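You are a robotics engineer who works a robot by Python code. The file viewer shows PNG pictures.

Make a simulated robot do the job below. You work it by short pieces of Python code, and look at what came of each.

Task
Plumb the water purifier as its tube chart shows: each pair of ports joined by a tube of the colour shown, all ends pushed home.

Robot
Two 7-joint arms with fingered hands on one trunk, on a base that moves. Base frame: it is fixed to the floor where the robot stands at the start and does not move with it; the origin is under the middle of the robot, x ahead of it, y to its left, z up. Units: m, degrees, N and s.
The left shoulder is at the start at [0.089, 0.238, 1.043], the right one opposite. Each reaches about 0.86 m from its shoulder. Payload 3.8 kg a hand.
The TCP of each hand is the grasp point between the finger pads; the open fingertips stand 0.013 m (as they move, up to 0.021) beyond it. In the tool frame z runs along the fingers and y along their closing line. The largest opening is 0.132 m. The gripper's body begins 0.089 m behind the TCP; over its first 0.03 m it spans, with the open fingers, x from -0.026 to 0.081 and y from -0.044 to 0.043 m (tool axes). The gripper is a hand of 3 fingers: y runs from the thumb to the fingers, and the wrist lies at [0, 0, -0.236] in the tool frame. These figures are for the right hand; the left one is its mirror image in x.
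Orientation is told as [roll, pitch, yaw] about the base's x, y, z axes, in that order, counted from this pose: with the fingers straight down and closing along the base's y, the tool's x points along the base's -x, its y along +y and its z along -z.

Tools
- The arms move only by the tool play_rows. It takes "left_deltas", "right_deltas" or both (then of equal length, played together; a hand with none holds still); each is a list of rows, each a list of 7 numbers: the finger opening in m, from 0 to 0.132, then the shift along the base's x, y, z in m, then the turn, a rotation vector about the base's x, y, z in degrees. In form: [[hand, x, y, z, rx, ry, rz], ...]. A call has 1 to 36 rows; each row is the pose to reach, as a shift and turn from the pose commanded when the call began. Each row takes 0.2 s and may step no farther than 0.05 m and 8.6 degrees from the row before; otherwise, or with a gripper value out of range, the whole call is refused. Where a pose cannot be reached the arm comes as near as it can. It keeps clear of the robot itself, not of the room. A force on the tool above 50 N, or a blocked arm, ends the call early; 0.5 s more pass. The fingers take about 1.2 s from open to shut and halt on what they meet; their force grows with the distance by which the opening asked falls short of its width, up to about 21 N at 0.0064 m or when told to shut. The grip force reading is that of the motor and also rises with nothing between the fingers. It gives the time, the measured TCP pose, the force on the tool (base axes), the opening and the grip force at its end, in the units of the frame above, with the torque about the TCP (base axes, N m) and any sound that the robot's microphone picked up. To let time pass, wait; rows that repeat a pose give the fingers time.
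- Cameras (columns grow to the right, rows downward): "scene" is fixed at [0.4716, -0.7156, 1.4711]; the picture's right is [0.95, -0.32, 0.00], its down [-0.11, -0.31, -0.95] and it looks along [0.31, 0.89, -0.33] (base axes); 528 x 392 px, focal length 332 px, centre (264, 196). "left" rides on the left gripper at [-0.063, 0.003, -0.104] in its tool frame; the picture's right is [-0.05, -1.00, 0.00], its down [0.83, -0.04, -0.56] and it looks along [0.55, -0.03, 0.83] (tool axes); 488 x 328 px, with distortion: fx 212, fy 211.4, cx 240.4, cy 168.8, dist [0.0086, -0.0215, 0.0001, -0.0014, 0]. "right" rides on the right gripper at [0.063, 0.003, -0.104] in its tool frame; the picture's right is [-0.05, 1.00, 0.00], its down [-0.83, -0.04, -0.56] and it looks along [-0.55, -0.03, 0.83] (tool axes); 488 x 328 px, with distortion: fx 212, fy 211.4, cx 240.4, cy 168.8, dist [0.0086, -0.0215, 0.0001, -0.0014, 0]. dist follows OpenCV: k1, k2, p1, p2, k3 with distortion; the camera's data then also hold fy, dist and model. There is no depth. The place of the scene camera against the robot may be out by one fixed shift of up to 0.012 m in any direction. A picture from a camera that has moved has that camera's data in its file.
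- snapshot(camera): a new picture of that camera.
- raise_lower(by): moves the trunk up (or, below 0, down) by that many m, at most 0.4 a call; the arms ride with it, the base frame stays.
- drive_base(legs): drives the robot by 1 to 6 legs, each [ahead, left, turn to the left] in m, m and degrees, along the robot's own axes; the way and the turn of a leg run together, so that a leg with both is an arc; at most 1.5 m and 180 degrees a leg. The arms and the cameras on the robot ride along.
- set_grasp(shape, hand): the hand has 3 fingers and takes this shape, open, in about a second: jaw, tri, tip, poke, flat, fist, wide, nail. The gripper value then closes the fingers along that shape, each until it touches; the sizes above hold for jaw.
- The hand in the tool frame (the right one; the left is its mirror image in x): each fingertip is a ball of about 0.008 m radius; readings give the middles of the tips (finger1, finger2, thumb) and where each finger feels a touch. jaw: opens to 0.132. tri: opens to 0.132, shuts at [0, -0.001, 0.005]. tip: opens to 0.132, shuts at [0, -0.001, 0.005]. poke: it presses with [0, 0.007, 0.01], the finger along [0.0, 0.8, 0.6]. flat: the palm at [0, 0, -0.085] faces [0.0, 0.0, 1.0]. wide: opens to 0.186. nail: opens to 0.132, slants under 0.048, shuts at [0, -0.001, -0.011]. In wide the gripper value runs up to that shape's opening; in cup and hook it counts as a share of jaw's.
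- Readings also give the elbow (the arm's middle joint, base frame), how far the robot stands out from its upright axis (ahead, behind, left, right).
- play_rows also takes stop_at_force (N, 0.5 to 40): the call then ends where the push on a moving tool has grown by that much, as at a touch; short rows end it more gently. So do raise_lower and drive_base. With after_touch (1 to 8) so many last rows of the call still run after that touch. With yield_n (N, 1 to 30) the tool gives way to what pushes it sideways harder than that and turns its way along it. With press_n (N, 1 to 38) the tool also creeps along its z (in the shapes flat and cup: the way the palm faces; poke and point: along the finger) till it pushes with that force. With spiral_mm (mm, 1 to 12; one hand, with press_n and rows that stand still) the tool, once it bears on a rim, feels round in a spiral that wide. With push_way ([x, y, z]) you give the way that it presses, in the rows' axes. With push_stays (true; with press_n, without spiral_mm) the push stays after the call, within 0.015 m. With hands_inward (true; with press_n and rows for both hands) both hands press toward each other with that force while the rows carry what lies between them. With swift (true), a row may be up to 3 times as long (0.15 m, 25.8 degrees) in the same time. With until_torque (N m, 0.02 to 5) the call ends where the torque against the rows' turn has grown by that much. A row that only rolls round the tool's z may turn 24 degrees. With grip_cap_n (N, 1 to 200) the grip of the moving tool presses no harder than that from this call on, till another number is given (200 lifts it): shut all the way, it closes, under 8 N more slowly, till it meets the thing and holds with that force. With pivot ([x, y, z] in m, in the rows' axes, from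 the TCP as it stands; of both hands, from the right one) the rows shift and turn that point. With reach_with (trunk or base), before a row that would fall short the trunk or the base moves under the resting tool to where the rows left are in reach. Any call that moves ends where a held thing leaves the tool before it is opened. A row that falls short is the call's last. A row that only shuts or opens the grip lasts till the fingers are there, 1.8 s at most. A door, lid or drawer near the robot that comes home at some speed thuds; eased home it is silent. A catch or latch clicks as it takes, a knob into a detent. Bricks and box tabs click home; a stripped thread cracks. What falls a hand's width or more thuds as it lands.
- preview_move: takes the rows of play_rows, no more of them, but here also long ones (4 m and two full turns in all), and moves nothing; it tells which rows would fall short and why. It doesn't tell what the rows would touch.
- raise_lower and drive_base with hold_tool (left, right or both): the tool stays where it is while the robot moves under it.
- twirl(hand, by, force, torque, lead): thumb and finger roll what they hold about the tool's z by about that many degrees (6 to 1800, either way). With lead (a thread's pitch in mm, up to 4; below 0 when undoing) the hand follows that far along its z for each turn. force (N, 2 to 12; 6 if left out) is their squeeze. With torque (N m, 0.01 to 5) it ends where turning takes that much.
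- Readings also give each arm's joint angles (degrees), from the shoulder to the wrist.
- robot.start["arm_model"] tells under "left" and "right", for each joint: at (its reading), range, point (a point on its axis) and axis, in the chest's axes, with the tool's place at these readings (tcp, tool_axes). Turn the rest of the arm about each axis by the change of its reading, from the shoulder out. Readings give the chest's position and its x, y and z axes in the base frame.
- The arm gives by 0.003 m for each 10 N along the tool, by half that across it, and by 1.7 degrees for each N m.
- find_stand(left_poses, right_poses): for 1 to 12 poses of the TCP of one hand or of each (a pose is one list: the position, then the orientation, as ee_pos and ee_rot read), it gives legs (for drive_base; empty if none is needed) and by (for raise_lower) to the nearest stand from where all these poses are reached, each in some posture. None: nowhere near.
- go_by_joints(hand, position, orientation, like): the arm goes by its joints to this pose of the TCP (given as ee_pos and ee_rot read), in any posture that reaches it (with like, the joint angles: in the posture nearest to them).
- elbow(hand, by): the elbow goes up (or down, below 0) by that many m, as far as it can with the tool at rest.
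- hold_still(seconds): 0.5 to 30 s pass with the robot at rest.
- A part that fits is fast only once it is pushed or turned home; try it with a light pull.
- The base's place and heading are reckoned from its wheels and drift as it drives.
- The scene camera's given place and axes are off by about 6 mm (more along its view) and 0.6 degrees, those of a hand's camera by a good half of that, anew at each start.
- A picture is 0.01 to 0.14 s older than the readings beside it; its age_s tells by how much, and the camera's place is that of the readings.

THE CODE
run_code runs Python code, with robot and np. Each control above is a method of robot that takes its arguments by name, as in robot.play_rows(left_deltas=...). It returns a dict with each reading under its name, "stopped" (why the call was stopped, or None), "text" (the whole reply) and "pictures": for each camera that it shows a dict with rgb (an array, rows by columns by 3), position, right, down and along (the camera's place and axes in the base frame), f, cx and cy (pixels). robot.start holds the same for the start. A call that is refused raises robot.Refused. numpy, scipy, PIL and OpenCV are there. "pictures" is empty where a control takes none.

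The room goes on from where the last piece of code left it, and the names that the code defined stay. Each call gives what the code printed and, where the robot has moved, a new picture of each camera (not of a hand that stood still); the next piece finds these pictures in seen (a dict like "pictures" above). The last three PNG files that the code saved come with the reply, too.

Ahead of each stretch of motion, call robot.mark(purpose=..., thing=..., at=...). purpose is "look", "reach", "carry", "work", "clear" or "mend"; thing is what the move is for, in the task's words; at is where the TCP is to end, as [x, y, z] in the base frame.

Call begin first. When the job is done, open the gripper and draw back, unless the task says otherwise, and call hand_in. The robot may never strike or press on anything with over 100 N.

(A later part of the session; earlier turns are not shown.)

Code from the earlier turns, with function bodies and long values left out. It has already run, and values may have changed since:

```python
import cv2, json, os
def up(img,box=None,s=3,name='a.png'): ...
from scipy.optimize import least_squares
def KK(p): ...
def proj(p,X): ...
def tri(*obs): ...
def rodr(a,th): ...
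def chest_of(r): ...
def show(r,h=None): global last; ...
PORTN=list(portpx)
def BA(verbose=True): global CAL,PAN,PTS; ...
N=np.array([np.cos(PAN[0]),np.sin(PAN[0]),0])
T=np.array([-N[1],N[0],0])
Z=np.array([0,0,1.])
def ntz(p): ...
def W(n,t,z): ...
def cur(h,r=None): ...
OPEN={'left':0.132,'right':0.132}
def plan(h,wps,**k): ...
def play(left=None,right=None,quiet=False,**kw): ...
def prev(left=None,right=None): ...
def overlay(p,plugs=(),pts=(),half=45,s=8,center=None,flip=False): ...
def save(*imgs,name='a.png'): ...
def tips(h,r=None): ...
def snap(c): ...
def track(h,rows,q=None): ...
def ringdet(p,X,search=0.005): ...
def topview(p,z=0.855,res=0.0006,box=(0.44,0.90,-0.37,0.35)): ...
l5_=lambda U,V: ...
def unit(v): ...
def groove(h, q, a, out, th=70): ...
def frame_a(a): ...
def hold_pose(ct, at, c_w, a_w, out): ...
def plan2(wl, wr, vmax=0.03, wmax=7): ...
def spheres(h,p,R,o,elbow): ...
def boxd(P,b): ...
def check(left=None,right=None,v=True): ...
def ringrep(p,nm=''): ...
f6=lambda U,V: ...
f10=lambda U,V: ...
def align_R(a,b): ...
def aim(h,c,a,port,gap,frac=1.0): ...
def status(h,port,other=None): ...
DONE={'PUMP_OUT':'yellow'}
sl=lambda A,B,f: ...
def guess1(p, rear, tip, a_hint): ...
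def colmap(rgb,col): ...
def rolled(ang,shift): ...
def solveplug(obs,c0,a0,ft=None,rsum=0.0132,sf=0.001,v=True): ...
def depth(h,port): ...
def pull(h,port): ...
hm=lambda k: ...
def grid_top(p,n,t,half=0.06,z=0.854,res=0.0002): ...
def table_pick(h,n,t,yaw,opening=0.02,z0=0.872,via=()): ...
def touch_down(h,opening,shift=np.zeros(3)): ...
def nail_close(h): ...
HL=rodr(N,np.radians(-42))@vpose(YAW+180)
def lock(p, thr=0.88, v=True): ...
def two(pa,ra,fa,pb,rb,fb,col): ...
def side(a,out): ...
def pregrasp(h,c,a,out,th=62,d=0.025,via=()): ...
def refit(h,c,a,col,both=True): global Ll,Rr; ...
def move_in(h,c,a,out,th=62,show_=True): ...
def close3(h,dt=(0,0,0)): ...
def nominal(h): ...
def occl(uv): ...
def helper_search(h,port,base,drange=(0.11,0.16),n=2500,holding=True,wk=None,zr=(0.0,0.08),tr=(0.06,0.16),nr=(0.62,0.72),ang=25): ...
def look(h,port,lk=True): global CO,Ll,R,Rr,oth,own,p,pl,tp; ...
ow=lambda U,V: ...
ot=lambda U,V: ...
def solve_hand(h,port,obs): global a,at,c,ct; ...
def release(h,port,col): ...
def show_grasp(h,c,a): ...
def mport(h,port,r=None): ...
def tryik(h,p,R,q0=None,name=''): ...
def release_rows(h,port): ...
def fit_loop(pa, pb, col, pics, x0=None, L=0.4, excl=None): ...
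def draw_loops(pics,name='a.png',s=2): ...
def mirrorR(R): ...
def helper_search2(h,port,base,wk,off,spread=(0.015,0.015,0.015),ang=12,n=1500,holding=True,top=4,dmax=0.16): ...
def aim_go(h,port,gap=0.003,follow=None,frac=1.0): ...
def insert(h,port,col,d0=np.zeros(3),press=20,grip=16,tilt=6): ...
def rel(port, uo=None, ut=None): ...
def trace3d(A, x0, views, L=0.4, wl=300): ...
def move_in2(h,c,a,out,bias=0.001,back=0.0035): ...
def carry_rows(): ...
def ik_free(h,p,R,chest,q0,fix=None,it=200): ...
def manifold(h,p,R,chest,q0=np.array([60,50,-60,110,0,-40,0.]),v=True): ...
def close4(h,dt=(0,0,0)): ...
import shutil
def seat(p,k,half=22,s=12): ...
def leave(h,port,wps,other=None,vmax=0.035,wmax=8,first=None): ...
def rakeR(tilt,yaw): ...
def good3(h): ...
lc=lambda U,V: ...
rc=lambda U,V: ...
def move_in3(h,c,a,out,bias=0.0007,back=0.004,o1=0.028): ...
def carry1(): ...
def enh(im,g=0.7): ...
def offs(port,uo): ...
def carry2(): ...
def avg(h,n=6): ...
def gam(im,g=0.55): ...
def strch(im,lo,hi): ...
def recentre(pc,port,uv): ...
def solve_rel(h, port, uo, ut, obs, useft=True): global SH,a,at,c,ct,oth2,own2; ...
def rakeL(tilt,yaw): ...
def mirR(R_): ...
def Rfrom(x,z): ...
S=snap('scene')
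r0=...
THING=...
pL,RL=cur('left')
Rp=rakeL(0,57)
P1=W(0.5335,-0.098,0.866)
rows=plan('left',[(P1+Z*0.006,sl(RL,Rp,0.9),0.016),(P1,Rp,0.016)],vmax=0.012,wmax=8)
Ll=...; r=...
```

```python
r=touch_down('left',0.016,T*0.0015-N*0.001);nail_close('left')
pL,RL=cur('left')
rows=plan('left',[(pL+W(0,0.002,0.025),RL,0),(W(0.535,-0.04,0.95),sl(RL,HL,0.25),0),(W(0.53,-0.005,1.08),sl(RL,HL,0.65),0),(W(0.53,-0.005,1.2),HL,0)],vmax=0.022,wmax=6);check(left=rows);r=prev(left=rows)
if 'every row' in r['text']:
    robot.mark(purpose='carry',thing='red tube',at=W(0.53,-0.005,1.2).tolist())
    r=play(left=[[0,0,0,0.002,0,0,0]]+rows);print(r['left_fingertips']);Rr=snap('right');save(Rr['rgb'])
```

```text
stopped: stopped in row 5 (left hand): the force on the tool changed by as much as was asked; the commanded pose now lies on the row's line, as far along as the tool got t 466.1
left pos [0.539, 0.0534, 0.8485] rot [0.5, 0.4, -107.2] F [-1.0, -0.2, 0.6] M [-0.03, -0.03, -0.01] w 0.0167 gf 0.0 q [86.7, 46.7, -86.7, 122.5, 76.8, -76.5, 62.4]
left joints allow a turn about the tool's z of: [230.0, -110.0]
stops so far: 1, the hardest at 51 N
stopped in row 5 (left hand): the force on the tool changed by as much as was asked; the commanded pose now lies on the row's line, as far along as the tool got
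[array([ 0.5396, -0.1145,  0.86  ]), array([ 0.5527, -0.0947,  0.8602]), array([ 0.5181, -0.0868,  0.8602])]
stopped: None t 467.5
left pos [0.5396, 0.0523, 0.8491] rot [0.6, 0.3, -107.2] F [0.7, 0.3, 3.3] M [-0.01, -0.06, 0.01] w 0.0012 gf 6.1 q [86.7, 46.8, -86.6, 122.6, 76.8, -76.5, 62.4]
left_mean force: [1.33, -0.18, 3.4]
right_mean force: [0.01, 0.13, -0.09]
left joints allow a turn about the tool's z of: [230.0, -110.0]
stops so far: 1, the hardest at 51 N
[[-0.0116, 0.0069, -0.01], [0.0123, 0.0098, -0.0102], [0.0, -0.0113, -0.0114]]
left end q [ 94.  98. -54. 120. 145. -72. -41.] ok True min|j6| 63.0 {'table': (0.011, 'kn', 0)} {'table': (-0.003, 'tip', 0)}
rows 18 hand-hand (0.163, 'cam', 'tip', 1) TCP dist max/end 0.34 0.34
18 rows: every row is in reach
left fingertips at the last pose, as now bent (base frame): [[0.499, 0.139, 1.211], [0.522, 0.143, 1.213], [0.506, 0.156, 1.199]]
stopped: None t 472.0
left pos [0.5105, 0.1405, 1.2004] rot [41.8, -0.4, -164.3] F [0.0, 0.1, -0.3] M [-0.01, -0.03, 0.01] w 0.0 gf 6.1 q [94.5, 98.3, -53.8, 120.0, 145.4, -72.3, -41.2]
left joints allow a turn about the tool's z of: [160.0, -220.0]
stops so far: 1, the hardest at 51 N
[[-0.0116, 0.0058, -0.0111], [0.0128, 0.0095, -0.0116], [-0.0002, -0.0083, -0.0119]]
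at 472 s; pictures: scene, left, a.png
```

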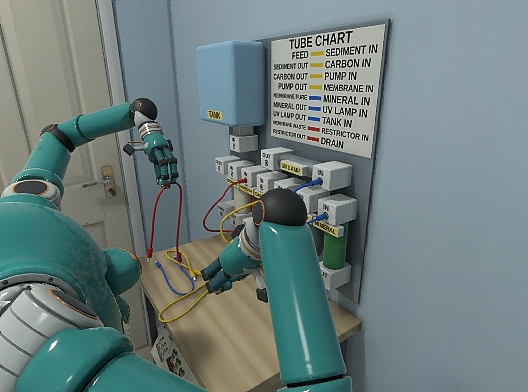

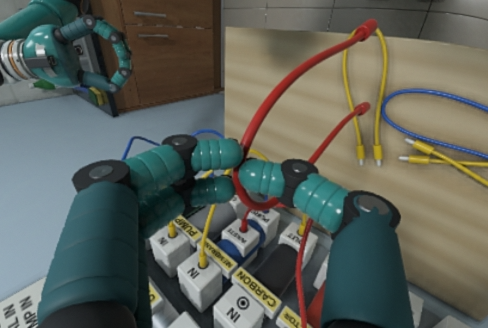

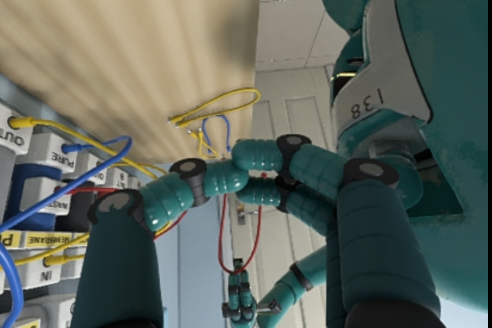

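```python
robot.mark(purpose='carry',thing='red tube, side-step to the left-hand ports',at=(cur('left')[0]+T*0.25).tolist())
r=robot.drive_base(legs=[[0,0.25,0]]);show(r);print([l for l in r['text'].split('\n') if l.startswith(('robot x','chest','stands','heard','stop'))])
r=robot.set_grasp(shape='tip',hand='right');show(r,'right');OPEN['right']=0.132
Ll=snap('left'); Rr=snap('right'); ringrep(Ll); ringrep(Rr)
save(up(Ll['rgb'],2) if False else cv2.resize(Ll['rgb'],None,fx=1.5,fy=1.5,interpolation=cv2.INTER_CUBIC),cv2.resize(Rr['rgb'],None,fx=1.5,fy=1.5,interpolation=cv2.INTER_CUBIC))
```

```text
stopped: None t 475.2
left pos [0.4412, 0.3779, 1.1993] rot [41.8, -0.4, -164.2] F [-0.8, 0.7, 0.1] M [-0.02, -0.04, 0.0] w 0.0 gf 6.3 q [94.4, 98.4, -53.9, 120.0, 145.3, -72.3, -41.1]
right pos [0.5112, 0.0602, 1.1004] rot [4.6, -38.3, 104.5] F [0.4, -0.6, -0.2] M [0.0, 0.01, -0.02] w 0.0 gf 7.0 q [49.7, 60.8, -1.3, 129.1, 115.8, -96.5, -105.2]
['robot x, y, heading: [0.1723, 0.1246, 15.9]', 'stands out: [0.383, 0.28, 0.602, 0.571]', 'chest position: [0.1638, 0.1205, 1.1747]', 'chest axes: [[0.9467, 0.2692, -0.1772], [-0.2734, 0.9619, 0.0005], [0.1705, 0.0479, 0.9842]]', 'stops so far: 1, the hardest at 51 N']
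stopped: None t 476.2
right pos [0.5102, 0.0615, 1.1007] rot [4.6, -38.3, 104.4] F [-0.3, -0.4, 0.2] M [-0.03, -0.01, 0.01] w 0.1217 gf 0.0 q [49.7, 60.8, -1.3, 129.1, 115.8, -96.5, -105.2]
 FEED 0.97 [-0.9 -1.1];  DRAIN 0.96 [-1.7 -2.5];  SED_OUT 0.96 [-1.1 -2. ]; 
 SED_OUT 0.97 [ 2.8 -1.8];
at 476 s; pictures: scene, right, left, a.png
```

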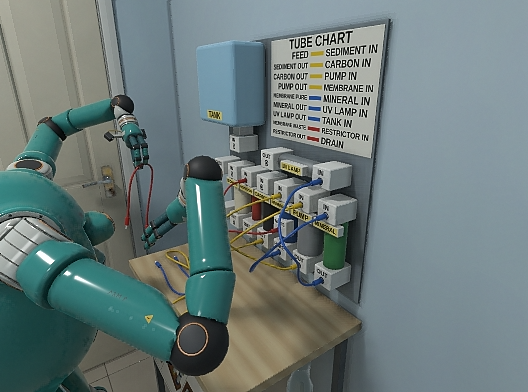

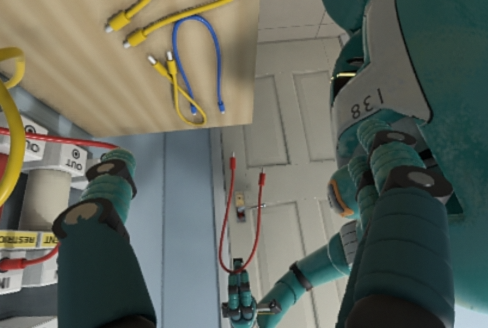

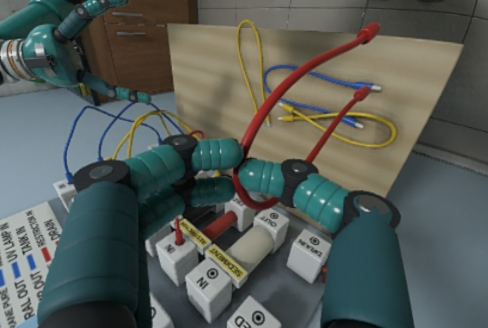

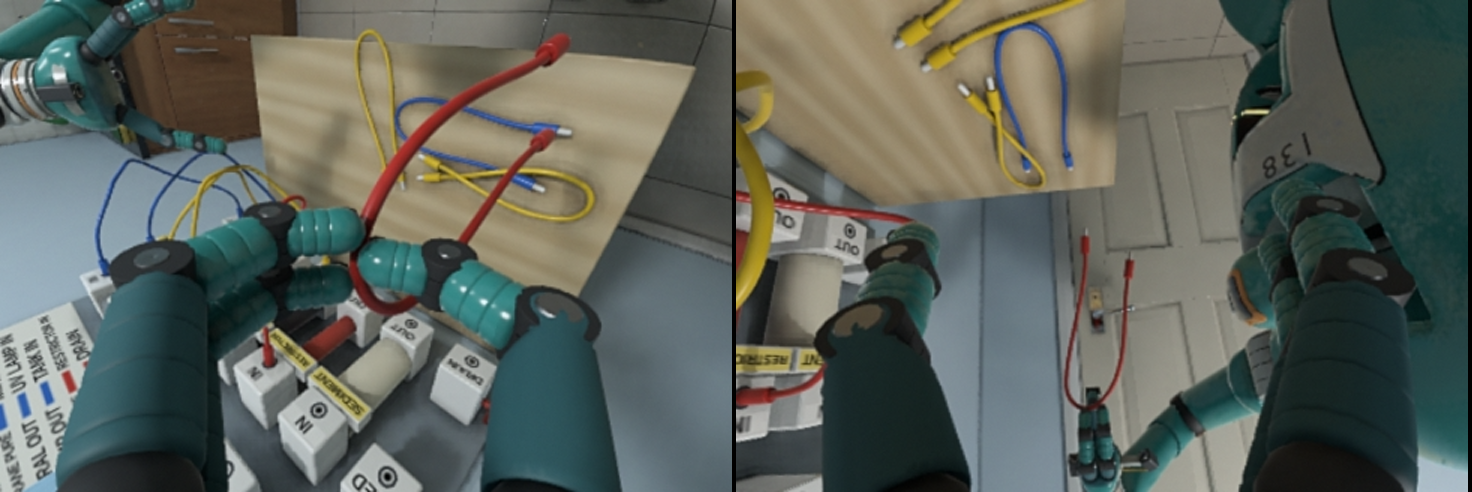

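```python
def fitshift(pics,thr=0.9):
    ob=[(p_,k,d_[0]) for p_ in pics for k in PORTN if k not in DONE for d_ in [ringdet(p_,PTS[k])] if d_ and d_[1]>thr]
    s=least_squares(lambda x:np.r_[np.concatenate([proj(p_,PTS[k]+W(*x)/1000)[0]-u for p_,k,u in ob])/0.5,x/4],np.zeros(3));print(len(ob),'shift',s.x.round(1),s.fun.round(1));return W(*s.x)/1000
sh=fitshift([Ll,Rr])
def crop(p_,cen,half=30,s=10): return overlay(p_,[],[],half=half,s=s,center=cen)
save(enh(crop(Ll,(360,95))),enh(crop(Rr,(246,172))))
```

```text
4 shift [-2.5 -0.6 -0.1] [-0.1 -0.1  0.7  0.5 -0.2 -0.5 -0.3  0.  -0.6 -0.1 -0. ]
crop origin 330 65 scale 10
crop origin 216 142 scale 10
at 476 s; pictures: a.png
```

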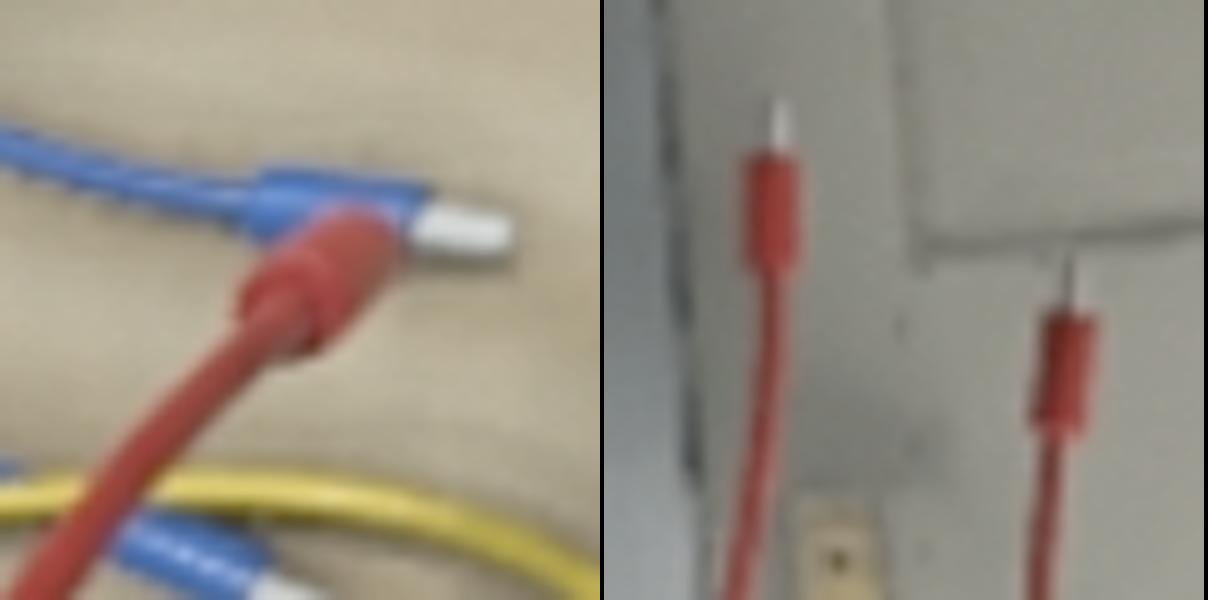

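```python
for k in PORTN: PTS[k]=PTS[k]+sh
c,a=two(Ll,(330+28.7,65+31),(330+35.5,65+24.5),Rr,(216+16.8,142+27),(216+17.2,142+15.5),'red')
X2=tri((Ll,(363,39)),(Rr,(216+45.5,142+43.3)));print('other end rear',ntz(X2[0]),X2[1])
ch=chest_of(last)
for o_ in (-T+0.35*N,-T+0.6*N,-T+0.9*N):
    pg,Rg=groove('right',c-a*0.004,a,o_,th=58);print(ntz(pg));tryik('right',pg,Rg)
save(overlay(Ll,[(c,a)],half=25,s=10),overlay(Rr,[(c,a)],half=25,s=10))
```

```text
tri err [0.0003, 0.0003] [0.0001, 0.0001] len 0.0268 c [0.5211 0.2483 0.9857] a [-0.0109 -0.0885 -0.996 ] 0.413
other end rear [0.465  0.2461 1.0413] [0.0013, 0.0013]
[0.5225 0.2469 0.9936]
 right True [  84.   15.  -53.   97.   85.  -85. -105.] margin 30.0 elbow [ 0.55 -0.13  1.1 ] wrist dist 0.456
[0.5229 0.2472 0.9936]
 right True [  85.   13.  -52.   90.   90.  -89. -120.] margin 26.0 elbow [ 0.55 -0.12  1.1 ] wrist dist 0.48
[0.5232 0.2476 0.9936]
 right True [  87.   10.  -51.   83.   94.  -93. -134.] margin 22.0 elbow [ 0.54 -0.1   1.11] wrist dist 0.504
crop origin 336 68 scale 10
crop origin 207 138 scale 10
at 476 s; pictures: a.png
```

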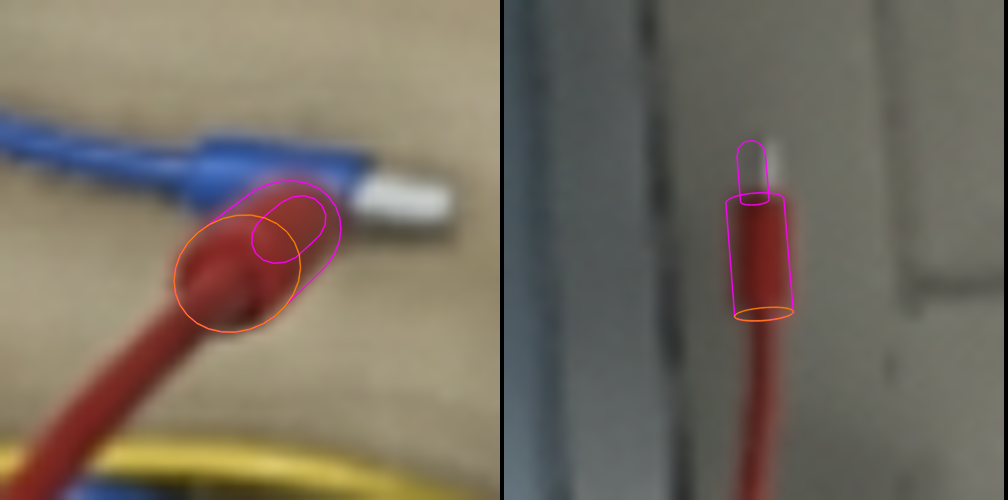

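```python
r_=tri((Ll,(330+28.7,65+31)),(Rr,(216+16.8,142+27)))[0];f_=tri((Ll,(330+35.5,65+24.5)),(Rr,(216+17.2,142+15.5)))[0]
c=(r_+f_)/2;a=unit(unit(f_-r_)*2+a);print(ntz(c),ntz(a))
def move_in4(h,c,a,out,via=(),bias=0.0007,back=0.004,o1=0.028,go=True):
    pg,Rg=groove(h,c-a*back,a,out,th=58);pg=pg+side(a,out)*bias-Rg[:,1]*0.001;p0,R0_=cur(h)
    w=[(v,sl(R0_,Rg,f),o) for v,f,o in via]+[(pg+side(a,out)*0.04,Rg,o1)]
    r1=plan(h,w+[(pg+side(a,out)*0.024,Rg,o1)],vmax=0.035,wmax=7);last_=r1[-1]
    rows=r1+[[o,*(pg+side(a,out)*s-p0),*last_[4:]] for s,o in ((0.014,0.026),(0.005,0.022),(0,0.018))]
    check(**{h:rows});r=prev(**{h:rows})
    if go and 'every row' in r['text']:
        robot.mark(purpose='reach',thing='end of the '+THING,at=pg.tolist());r=play(**{h:rows});show_grasp(h,c,a)
move_in4('right',c,a,-T+0.5*N,via=[(W(0.52,0.08,1.04),0.7,0.04)])
```

```text
[0.5202 0.2481 0.9847] [-0.0895 -0.0526 -0.9946]
right end q [  80.   12.  -48.   91.   88.  -90. -117.] ok True min|j6| 90.0 {} {}
rows 14 hand-hand (0.044, 'tip', 'body', 13) TCP dist max/end 0.325 0.206
14 rows: every row is in reach
right fingertips at the last pose, as now bent (base frame): [[0.387, 0.323, 0.989], [0.374, 0.339, 1.002], [0.49, 0.431, 0.981]]
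stopped: None t 479.6
right pos [0.4376, 0.3795, 0.9927] rot [7.0, -31.5, 128.9] F [0.4, 0.9, 0.7] M [0.01, -0.03, -0.01] w 0.0204 gf 7.1 q [80.0, 11.6, -47.5, 90.7, 88.2, -90.2, -117.2]
right joints allow a turn about the tool's z of: [290.0, -50.0]
stops so far: 1, the hardest at 51 N
plug in tool [-0.0039 -0.0013  0.0091] [ 0.5215 -0.042   0.8522] axis at tips [-0.0066 -0.0011] s -0.0054 0.356
crop origin 200 105 scale 6
crop origin 338 67 scale 10
at 480 s; pictures: scene, right, a.png
```

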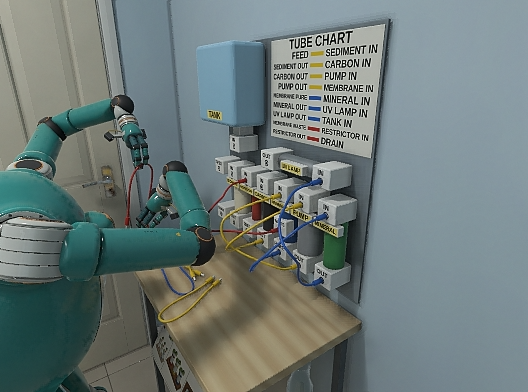

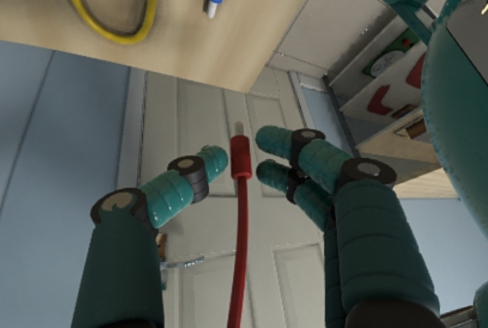

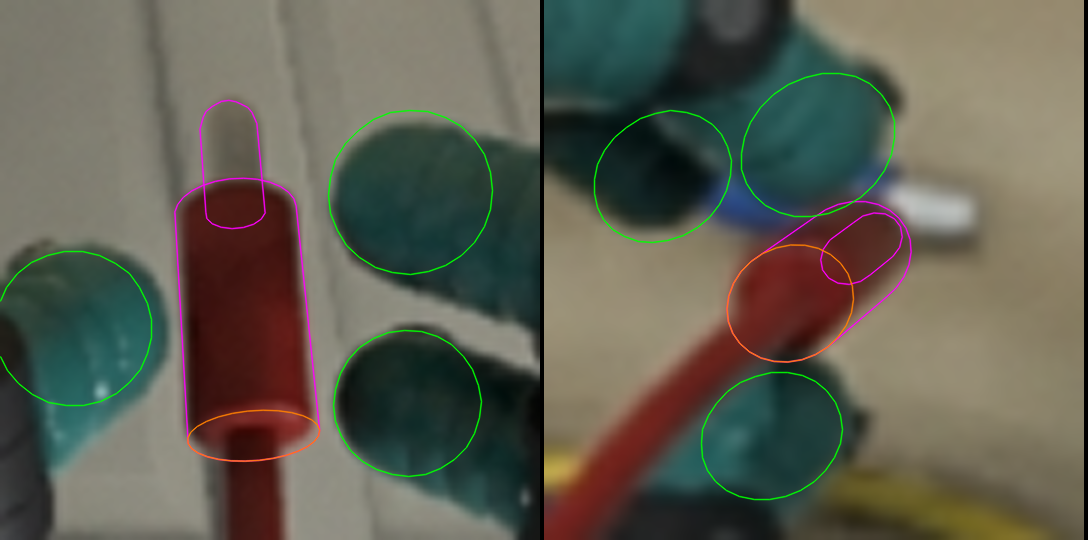

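```python
ctR=np.array([0.0005,0.003,0.008]);atR=unit([0.28,0,0.96]);port='DRAIN'
pe,Re=hold_pose(ctR,atR,PTS[port]-N*0.041,N,('right',-T+0.15*Z));tryik('right',pe,Re)
wk=spheres('right',pe,Re,0,pe+Re@[0,0,-0.236])
hs=helper_search2('left',port,rodr(T,np.radians(-45))@HL,wk,(-0.115,0.12,0.06),holding=True,dmax=0.19)
def close5(h,dt=(0,0,0)):
    p,R=cur(h);d=R@np.array(dt,float)
    r=play(**{h:([[0.018,*d,0,0,0]] if np.linalg.norm(d)>0.003 else [])+[[o,*d,0,0,0] for o in (0.0145,0.011,0.0072,0.0036,0.0036)]},grip_cap_n=10);print(r[h+'_fingertips'])
    own=snap(h);p,R=cur(h);s=1 if h=='right' else -1
    save(overlay(own,[(p+R@[s*0.001,0.003,0.008],R@unit([s*0.4,0,0.92]))],half=44,s=7,center=(245,155)))
```

```text
right True [ 79.   8. -85.  85. -22. -79. -88.] margin 31.0 elbow [ 0.52 -0.1   1.05] wrist dist 0.499
helper [0.694 0.386 1.042] z [ 0.57 -0.63 -0.53] x [ 0.65 -0.05  0.76] clear 32 view 50 [[201.0, 82.0], [212.0, 93.0], [223.0, 103.0]] [  67.  105.  -71.  112.  155.  -26. -130.]
helper [0.699 0.372 1.04 ] z [ 0.57 -0.58 -0.57] x [ 0.67 -0.07  0.74] clear 26 view 48 [[198.0, 88.0], [209.0, 99.0], [220.0, 109.0]] [  67.  103.  -67.  114.  135.  -24. -109.]
helper [0.692 0.364 1.033] z [ 0.59 -0.63 -0.5 ] x [0.66 0.02 0.75] clear 27 view 45 [[212.0, 87.0], [222.0, 98.0], [232.0, 108.0]] [  64.  104.  -68.  116.  153.  -19. -124.]
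helper [0.697 0.36  1.04 ] z [ 0.59 -0.6  -0.53] x [ 0.63 -0.06  0.77] clear 29 view 46 [[209.0, 85.0], [220.0, 95.0], [231.0, 106.0]] [  66.  103.  -67.  117.  138.  -20. -113.]
at 480 s; pictures: none, as the robot has not moved
```

```python
hsr=hs[1]
def carryD():
    pL,RL=cur('left');pR,RR=cur('right')
    wr=[(pR+W(0.06,-0.005,0.0),sl(RR,Re,0.3),0),(W(0.67,0.245,0.985),sl(RR,Re,0.8),0),(pe-N*0.035,Re,0),(pe,Re,0)]
    wl=[(pL+W(0.045,0.08,-0.05),sl(RL,hsr[1],0.3),0),(W(0.635,0.385,1.08),sl(RL,hsr[1],0.75),0),(hsr[0]+W(-0.03,0.005,0.008),hsr[1],0),(hsr[0],hsr[1],0)]
    L_,R_=plan2(wl,wr,vmax=0.03,wmax=7.5);return L_,[[0]+r_[1:] for r_ in R_]
L_,R_=carryD();check(L_,R_);r=prev(L_,R_);print([t[2].round(2).tolist() for t in track('right',R_)][::3],[t[2].round(2).tolist() for t in track('left',L_)][::3])
if 'every row' in r['text']:
    close5('right',(-0.0055,-0.002,0.001))
    if good3('right'):
        L_,R_=carryD();robot.mark(purpose='carry',thing='red tube to DRAIN',at=pe.tolist());r=play(L_,R_);print(r['right_fingertips']);ct,at=ctR,atR;shutil.copy('a.png','b.png');look('right',port)
```

```text
left end q [  72.  104.  -73.  115.  137.  -24. -110.] ok True min|j6| 24.0 {} {}
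right end q [ 84.   8. -90.  85. -18. -81. -82.] ok True min|j6| 81.0 {} {}
rows 16 hand-hand (0.046, 'tip', 'body', 0) TCP dist max/end 0.199 0.146
16 rows: every row is in reach
left fingertips at the last pose, as now bent (base frame): [[0.553, 0.547, 1.04], [0.569, 0.547, 1.059], [0.564, 0.563, 1.044]]
right fingertips at the last pose, as now bent (base frame): [[0.664, 0.439, 0.959], [0.651, 0.459, 0.956], [0.655, 0.453, 0.989]]
[[0.54, -0.13, 1.08], [0.55, -0.15, 1.1], [0.55, -0.15, 1.1], [0.55, -0.14, 1.1], [0.54, -0.11, 1.08], [0.53, -0.1, 1.07]] [[0.32, 0.61, 1.29], [0.28, 0.61, 1.29], [0.26, 0.62, 1.29], [0.25, 0.62, 1.29], [0.26, 0.62, 1.28], [0.3, 0.62, 1.26]]
stopped: None t 481.9
right pos [0.4349, 0.3847, 0.9938] rot [7.0, -31.7, 128.8] F [-0.3, 0.3, -0.5] M [0.0, -0.05, -0.01] w 0.0085 gf 6.7 q [80.6, 10.9, -47.5, 89.8, 88.1, -90.0, -117.2]
left_mean force: [0.13, 0.01, -0.64]
right_mean force: [-0.07, 0.29, -0.01]
right_touch: [[0.007, 0.0065, 0.0124], [-0.0086, 0.0055, 0.0025], [-0.0011, -0.0041, 0.0039]]
right joints allow a turn about the tool's z of: [290.0, -50.0]
stops so far: 1, the hardest at 51 N
[[0.0117, 0.0077, 0.0037], [-0.0115, 0.0111, 0.0051], [-0.0001, -0.0112, 0.0031]]
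crop origin 201 111 scale 7
grasp ok True
stopped: None t 485.5
left pos [0.5705, 0.5503, 1.0407] rot [31.4, 47.7, -169.9] F [-0.7, -0.6, 0.1] M [0.02, 0.0, 0.01] w 0.0 gf 6.0 q [69.7, 103.4, -69.9, 114.4, 135.8, -24.0, -108.9]
right pos [0.6539, 0.4495, 0.9726] rot [-87.6, 8.0, 122.3] F [0.3, 0.4, -0.4] M [0.01, 0.01, -0.02] w 0.0084 gf 7.0 q [84.2, 7.8, -90.5, 84.4, -17.7, -80.7, -82.0]
right_touch: [[0.0059, 0.0056, 0.0111], [-0.0079, 0.0055, 0.0028], [-0.0006, -0.0041, 0.0034]]
left joints allow a turn about the tool's z of: [60.0, -290.0]
right joints allow a turn about the tool's z of: [200.0, -150.0]
stops so far: 1, the hardest at 51 N
[[0.0117, 0.0077, 0.0037], [-0.0115, 0.0111, 0.0051], [-0.0001, -0.0112, 0.0031]]
ring seen off by [ 1.3 -0.9]
lock 3 [-0.2 -0.1 -0.7  0.3 -0.6  0.3]
pred tip [-0.014  -0.0008  0.0001] [ 1.      0.0002 -0.0008] F [ 0.4  0.3 -0.4]
crop origin 205 110 scale 8
crop origin 177 65 scale 10
at 486 s; pictures: scene, right, left, b.png, a.png
```

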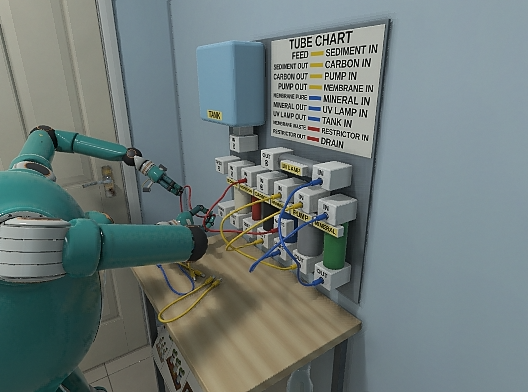

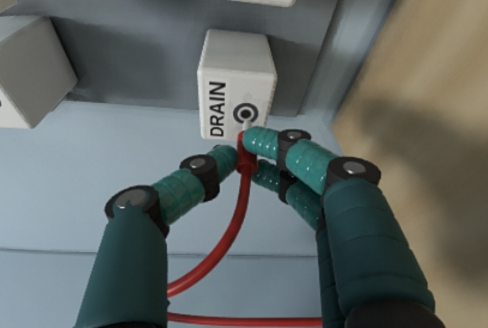

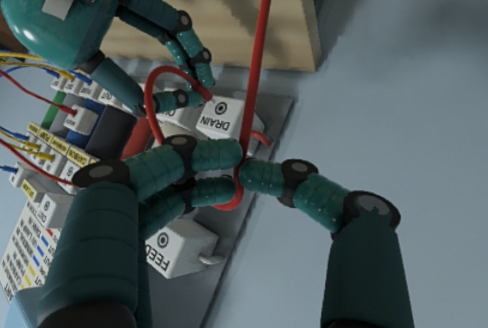

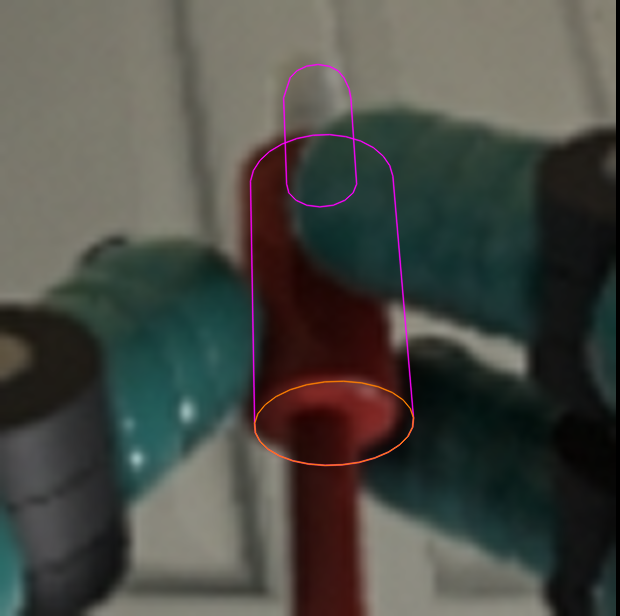

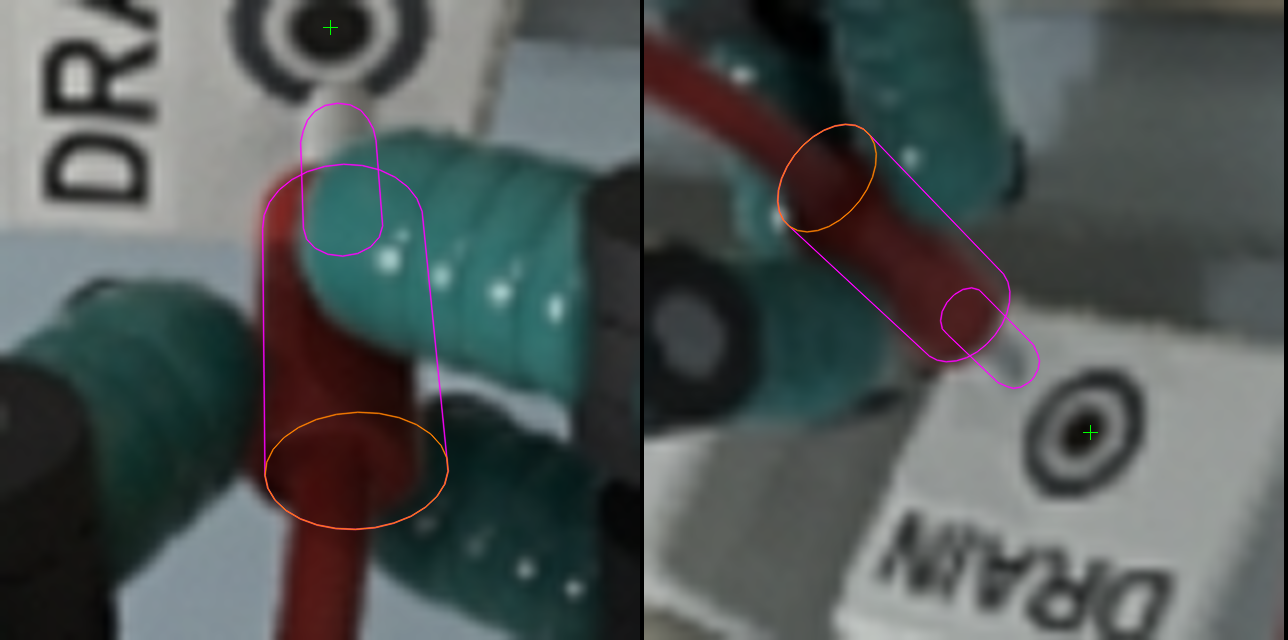

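```python
solve_rel('right',port,ow(331,27),ot(1083,433),[('o','rear',ow(335,468),0.7),('o','ball',ow(340,124),0.5),('t','front',ot(960,322),0.6),('t','axis',ot(1010,368),0.6),('t','rear',ot(822,185),1.0)]);shutil.copy('a.png','b.png')
def aim_go2(h,port,gap=0.003,cap=None):
    pn,Rn=aim(h,c,a,port,gap);rows=plan(h,[(pn,Rn,0)],vmax=0.006,wmax=4);check(**{h:rows})
    r=play(**{h:rows},**({} if cap is None else dict(grip_cap_n=cap)));print(r[h+'_fingertips']);look(h,port,lk=False)
if np.degrees(np.arccos(a@N))<12: aim_go2('right',port)
```

```text
res [ 0.3 -0.1 -0.   0.2 -0.4 -0.4 -0.1  0.4  1.1  0.2  0.4 -0. ]
shift [-0.0001  0.0001 -0.    ] in hand [0.0007 0.0022 0.0092] [0.321  0.0424 0.9461] dir [ 0.9981 -0.0487 -0.0365] tip [-0.0129 -0.0017 -0.0001]
crop origin 205 110 scale 8
crop origin 177 65 scale 10
right end q [ 84.   9. -92.  83. -21. -77. -80.] ok True min|j6| 77.0 {'low': (0.036, 'kn', 2)} {}
rows 3 hand-hand (0.098, 'kn', 'kn', 0) TCP dist max/end 0.152 0.152
stopped: None t 487.4
right pos [0.6636, 0.4514, 0.9731] rot [-89.6, 8.6, 124.5] F [0.6, 0.0, 0.2] M [0.01, 0.02, -0.02] w 0.0084 gf 7.4 q [84.2, 9.1, -92.0, 83.1, -20.7, -77.0, -79.9]
right_touch: [[0.006, 0.0058, 0.0113], [-0.0085, 0.0057, 0.0027], [-0.0008, -0.0044, 0.0033]]
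right joints allow a turn about the tool's z of: [210.0, -150.0]
stops so far: 1, the hardest at 51 N
[[0.0117, 0.0077, 0.0037], [-0.0115, 0.0111, 0.0051], [-0.0001, -0.0112, 0.0031]]
lock 3 [-0.2 -0.1 -0.7  0.3 -0.6  0.3]
pred tip [-0.003  -0.0011  0.0017] [ 1.     -0.0053 -0.0005] F [ 0.6 -0.2  0.2]
crop origin 205 110 scale 8
crop origin 182 71 scale 10
at 487 s; pictures: scene, right, b.png, a.png
```

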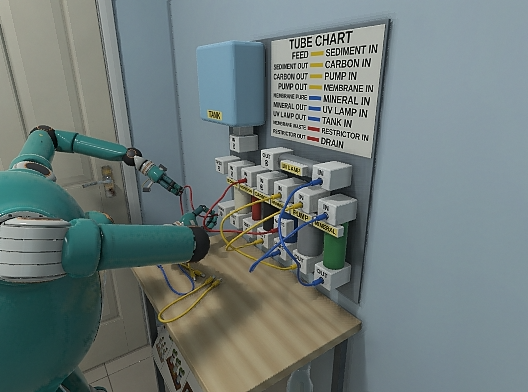

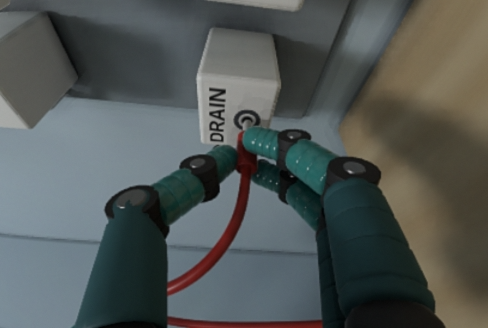

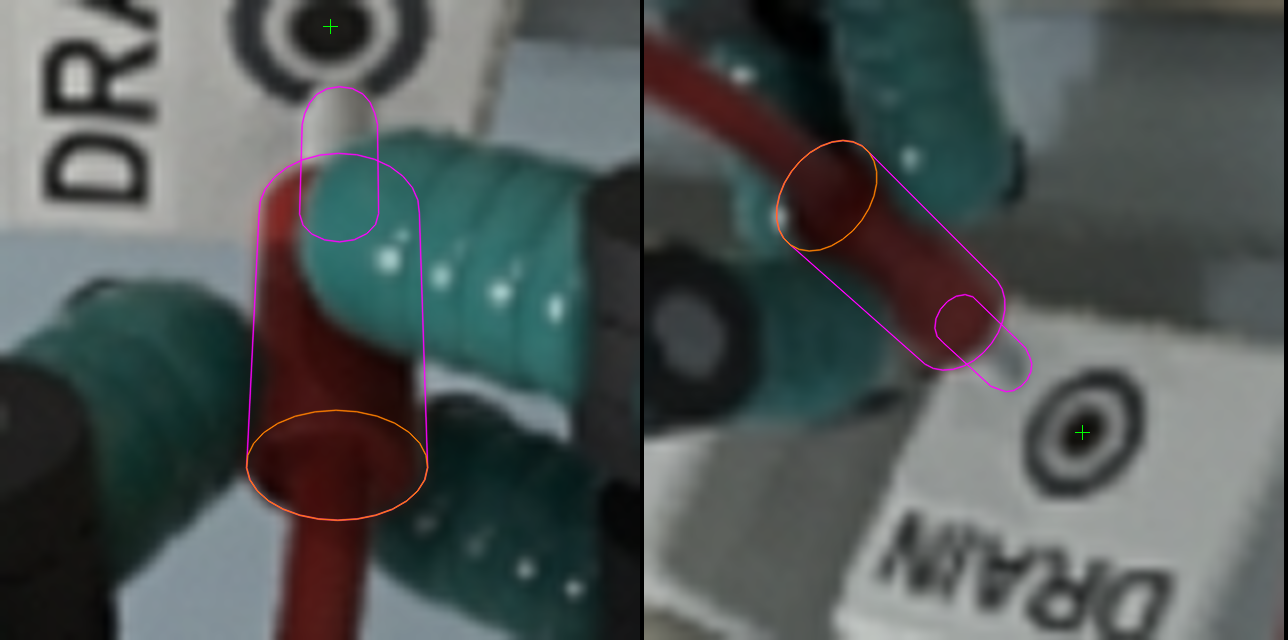

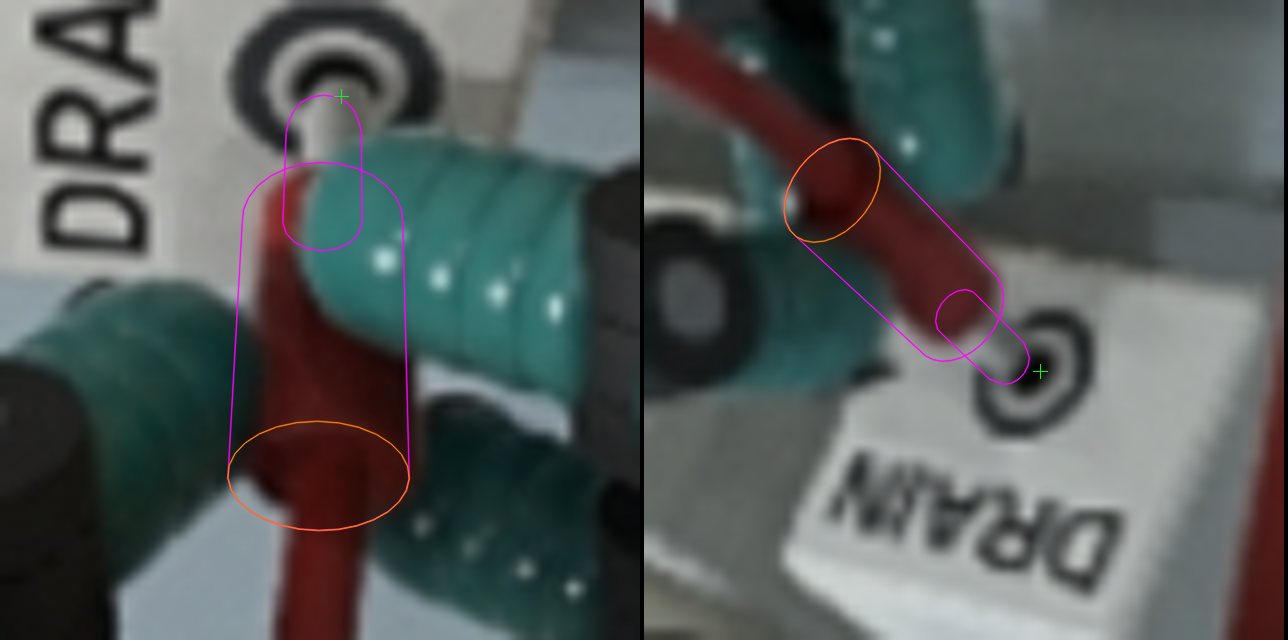

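```python
solve_rel('right',port,ow(336,83),ot(1032,373),[('o','rear',ow(335,468),0.7),('o','ball',ow(338,120),0.5),('t','front',ot(952,305),0.6),('t','ball',ot(1000,355),0.6),('t','rear',ot(822,178),1.0)]);shutil.copy('a.png','b.png')
def go_insert(h,port,col,**k):
    e=c+a*0.027-PTS[port];d0=-(e-N*(e@N));print('d0',ntz(d0));ok=False
    if np.linalg.norm(d0)<0.0022: ok=insert(h,port,col,d0=d0,**k);print(ok)
    if ok: DONE[port]=col
    look(h,port,lk=False);return ok
go_insert('right',port,'red',press=20,grip=16,tilt=5)
```

```text
res [-0.3 -0.3 -0.6 -0.   0.3 -0.4 -0.1 -1.2  0.8 -0.  -0.4  0.1  0.7]
shift [-0.0008  0.0009 -0.0007] in hand [0.0014 0.0033 0.0097] [0.3308 0.0406 0.9428] dir [ 0.9999 -0.0152  0.0028] tip [-0.003  -0.0012  0.0002]
crop origin 205 110 scale 8
crop origin 182 71 scale 10
d0 [-0.      0.0012 -0.0002]
stopped: stopped in row 5 (right hand): the force on the tool changed by as much as was asked; the commanded pose now lies on the row's line, as far along as the tool got t 488.9
right pos [0.6722, 0.4548, 0.9724] rot [-89.6, 8.6, 124.4] F [2.1, -0.5, -0.3] M [0.04, 0.03, -0.03] w 0.0062 gf 9.6 q [84.3, 8.7, -91.7, 80.8, -20.7, -75.1, -79.5]
right_touch: [[0.0072, 0.0057, 0.0117], [-0.0084, 0.0061, 0.0037], [-0.0008, -0.004, 0.0031]]
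right joints allow a turn about the tool's z of: [210.0, -150.0]
stops so far: 1, the hardest at 51 N
stopped in row 5 (right hand): the force on the tool changed by as much as was asked; the commanded pose now lies on the row's line, as far along as the tool got
depth [ 0.007  -0.0012  0.0001] [[0.0117, 0.0066, 0.0032], [-0.0115, 0.0111, 0.0051], [0.0002, -0.0101, 0.0028]]
F [ 1.9 -1.1 -0.3] Mport [0.051 0.014 0.009]
stopped: None t 490.9
right pos [0.6819, 0.4586, 0.9734] rot [-89.4, 8.7, 120.1] F [-15.3, -10.3, 1.4] M [-0.01, 0.07, -0.08] w 0.0065 gf 16.5 q [84.3, 5.3, -90.2, 75.4, -19.1, -76.7, -80.5]
left_mean force: [0.25, -0.19, 0.05]
right_mean force: [-13.99, -10.06, 0.97]
right_touch: [[0.0071, 0.0057, 0.0116], [-0.0068, 0.0077, 0.0035], [-0.0009, -0.003, 0.003]]
right joints allow a turn about the tool's z of: [230.0, -140.0]
heard: snap
stops so far: 1, the hardest at 51 N
depth [ 0.0173 -0.003   0.001 ] [[0.0115, 0.0081, 0.0044], [-0.0122, 0.0107, 0.0042], [-0.0003, -0.0092, 0.003]]
F [-17.5  -5.7   1.4] Mport [0.032 0.03  0.036]
stopped: None t 492.2
right pos [0.6793, 0.4578, 0.9733] rot [-89.8, 8.8, 119.5] F [5.1, 1.7, 2.9] M [0.03, 0.01, 0.02] w 0.0045 gf 12.3 q [84.0, 5.3, -90.2, 76.3, -19.7, -78.3, -80.8]
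left_mean force: [-0.11, -0.09, -0.28]
right_mean force: [0.02, -1.07, 1.83]
right_touch: [[0.0049, 0.0027, 0.0053], [-0.0064, 0.0074, 0.0038], [-0.0013, -0.0021, 0.0031]]
right joints allow a turn about the tool's z of: [220.0, -140.0]
stops so far: 1, the hardest at 51 N
pulled: depth [ 0.0146 -0.0034  0.0012] F [5.4 0.2 2.9]
True
lock 2 [ 0.  -0.7 -0.5  0.5 -0.5 -0.2]
pred tip [ 0.0146 -0.0034  0.0012] [ 0.9948 -0.1018  0.0072] F [5.4 0.2 2.9]
crop origin 205 110 scale 8
crop origin 189 78 scale 10
at 492 s; pictures: scene, right, b.png, a.png
```

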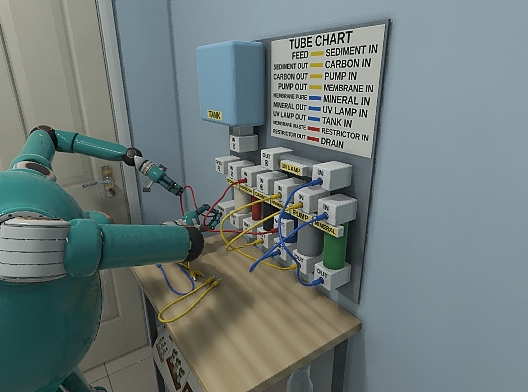

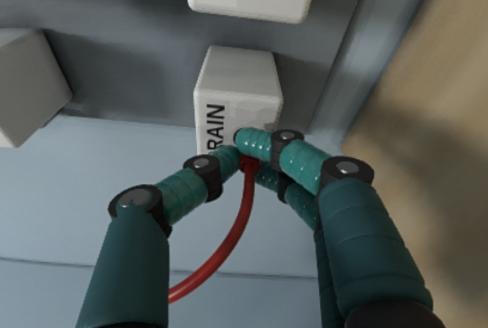

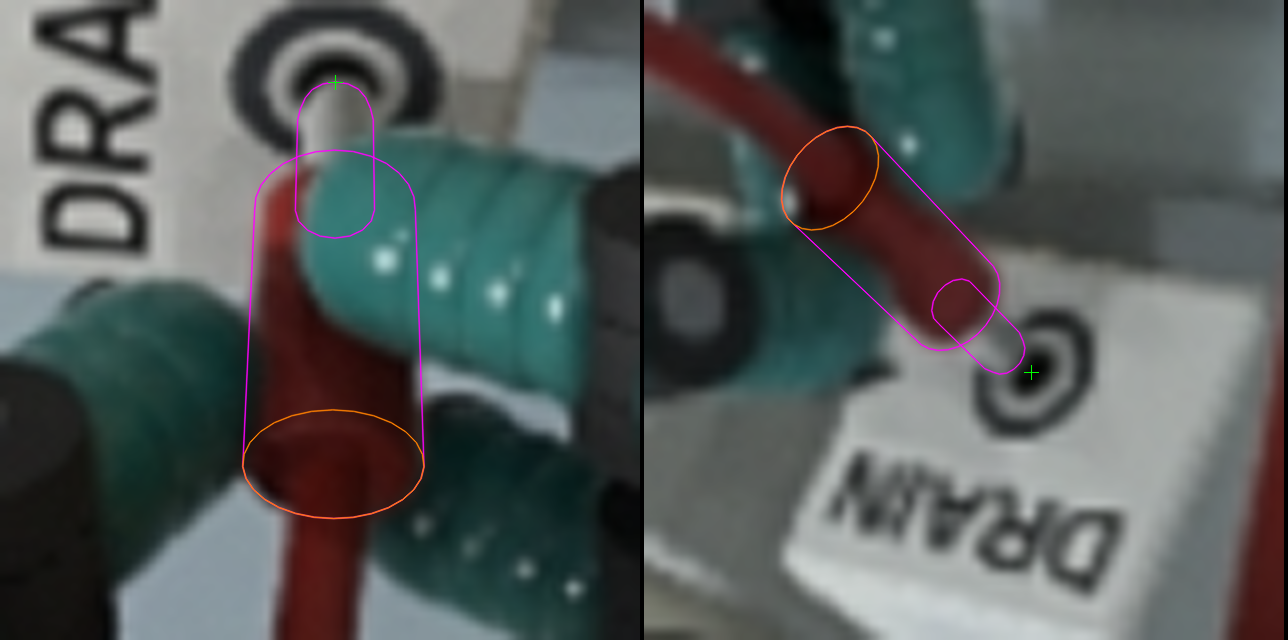

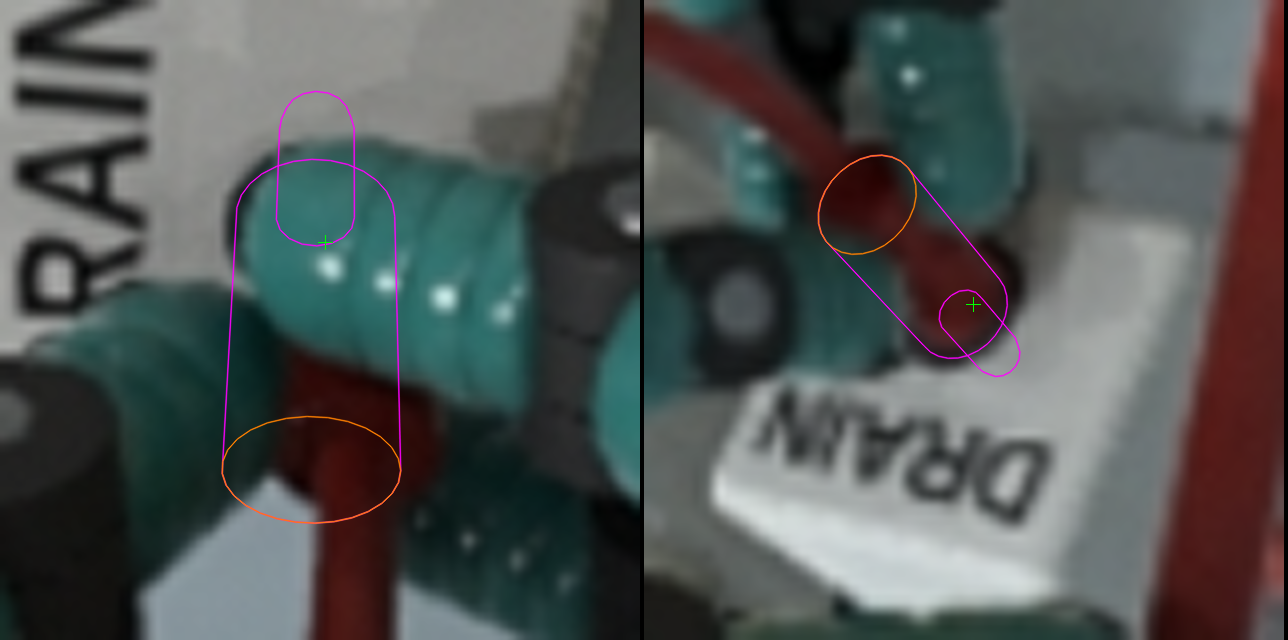

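```python
pL,RL=cur('left');pR,RR=cur('right')
Rh=rodr(T,np.radians(-12))@HL;ph=W(0.635,0.265,1.105)
pg,Rg=groove('right',W(0.565,0.265,0.945),-Z,-T-0.55*N,th=58);pw=pg+side(-Z,-T-0.55*N)*0.07+Z*0.005
wr=[(W(0.68,0.195,0.975),sl(RR,Rg,0.25),0.03),(W(0.59,0.19,0.965),sl(RR,Rg,0.7),0.03),(pw,Rg,0.03)]
wl=[(pL,RL,0),(W(0.68,0.36,1.06),sl(RL,Rh,0.25),0),(W(0.65,0.31,1.095),sl(RL,Rh,0.7),0),(ph,Rh,0)]
rows=leave('right',port,wr,wl);check(**rows);r=prev(**rows)
if 'every row' in r['text']:
    robot.mark(purpose='reach',thing='other end of the red tube',at=pw.tolist());r=play(**rows);Ll=snap('left');Rr=snap('right')
    save(cv2.resize(enh(Ll['rgb']),None,fx=1.5,fy=1.5,interpolation=cv2.INTER_CUBIC),cv2.resize(enh(Rr['rgb']),None,fx=1.5,fy=1.5,interpolation=cv2.INTER_CUBIC))
```

```text
sleeve in tool [0.0005 0.0041 0.0091]
left end q [ 88.  93. -66. 113. 133. -57. -61.] ok True min|j6| 24.0 {} {}
right end q [  55.    4.  -43.  122.   36. -108.  -67.] ok True min|j6| 78.0 {'low': (0.022, 'kn', 0)} {'low': (0.008, 'tip', 0)}
rows 16 hand-hand (0.095, 'tip', 'kn', 1) TCP dist max/end 0.194 0.194
16 rows: every row is in reach
left fingertips at the last pose, as now bent (base frame): [[0.524, 0.428, 1.115], [0.547, 0.432, 1.121], [0.534, 0.443, 1.108]]
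right fingertips at the last pose, as now bent (base frame): [[0.447, 0.33, 0.944], [0.445, 0.353, 0.955], [0.462, 0.337, 0.95]]
stopped: None t 495.9
left pos [0.538, 0.4289, 1.1058] rot [41.9, 11.8, -164.3] F [0.2, 0.0, 0.1] M [-0.01, -0.03, 0.02] w 0.0 gf 5.7 q [86.6, 92.7, -64.8, 113.0, 132.9, -57.6, -61.0]
right pos [0.4526, 0.3377, 0.9521] rot [-0.4, -32.3, 77.0] F [0.2, -0.3, 0.5] M [0.0, -0.02, -0.01] w 0.0299 gf 0.0 q [61.0, 10.9, -48.8, 122.6, 41.5, -101.4, -58.7]
left joints allow a turn about the tool's z of: [120.0, -240.0]
right joints allow a turn about the tool's z of: [250.0, -310.0]
stops so far: 1, the hardest at 51 N
at 496 s; pictures: scene, right, left, a.png
```

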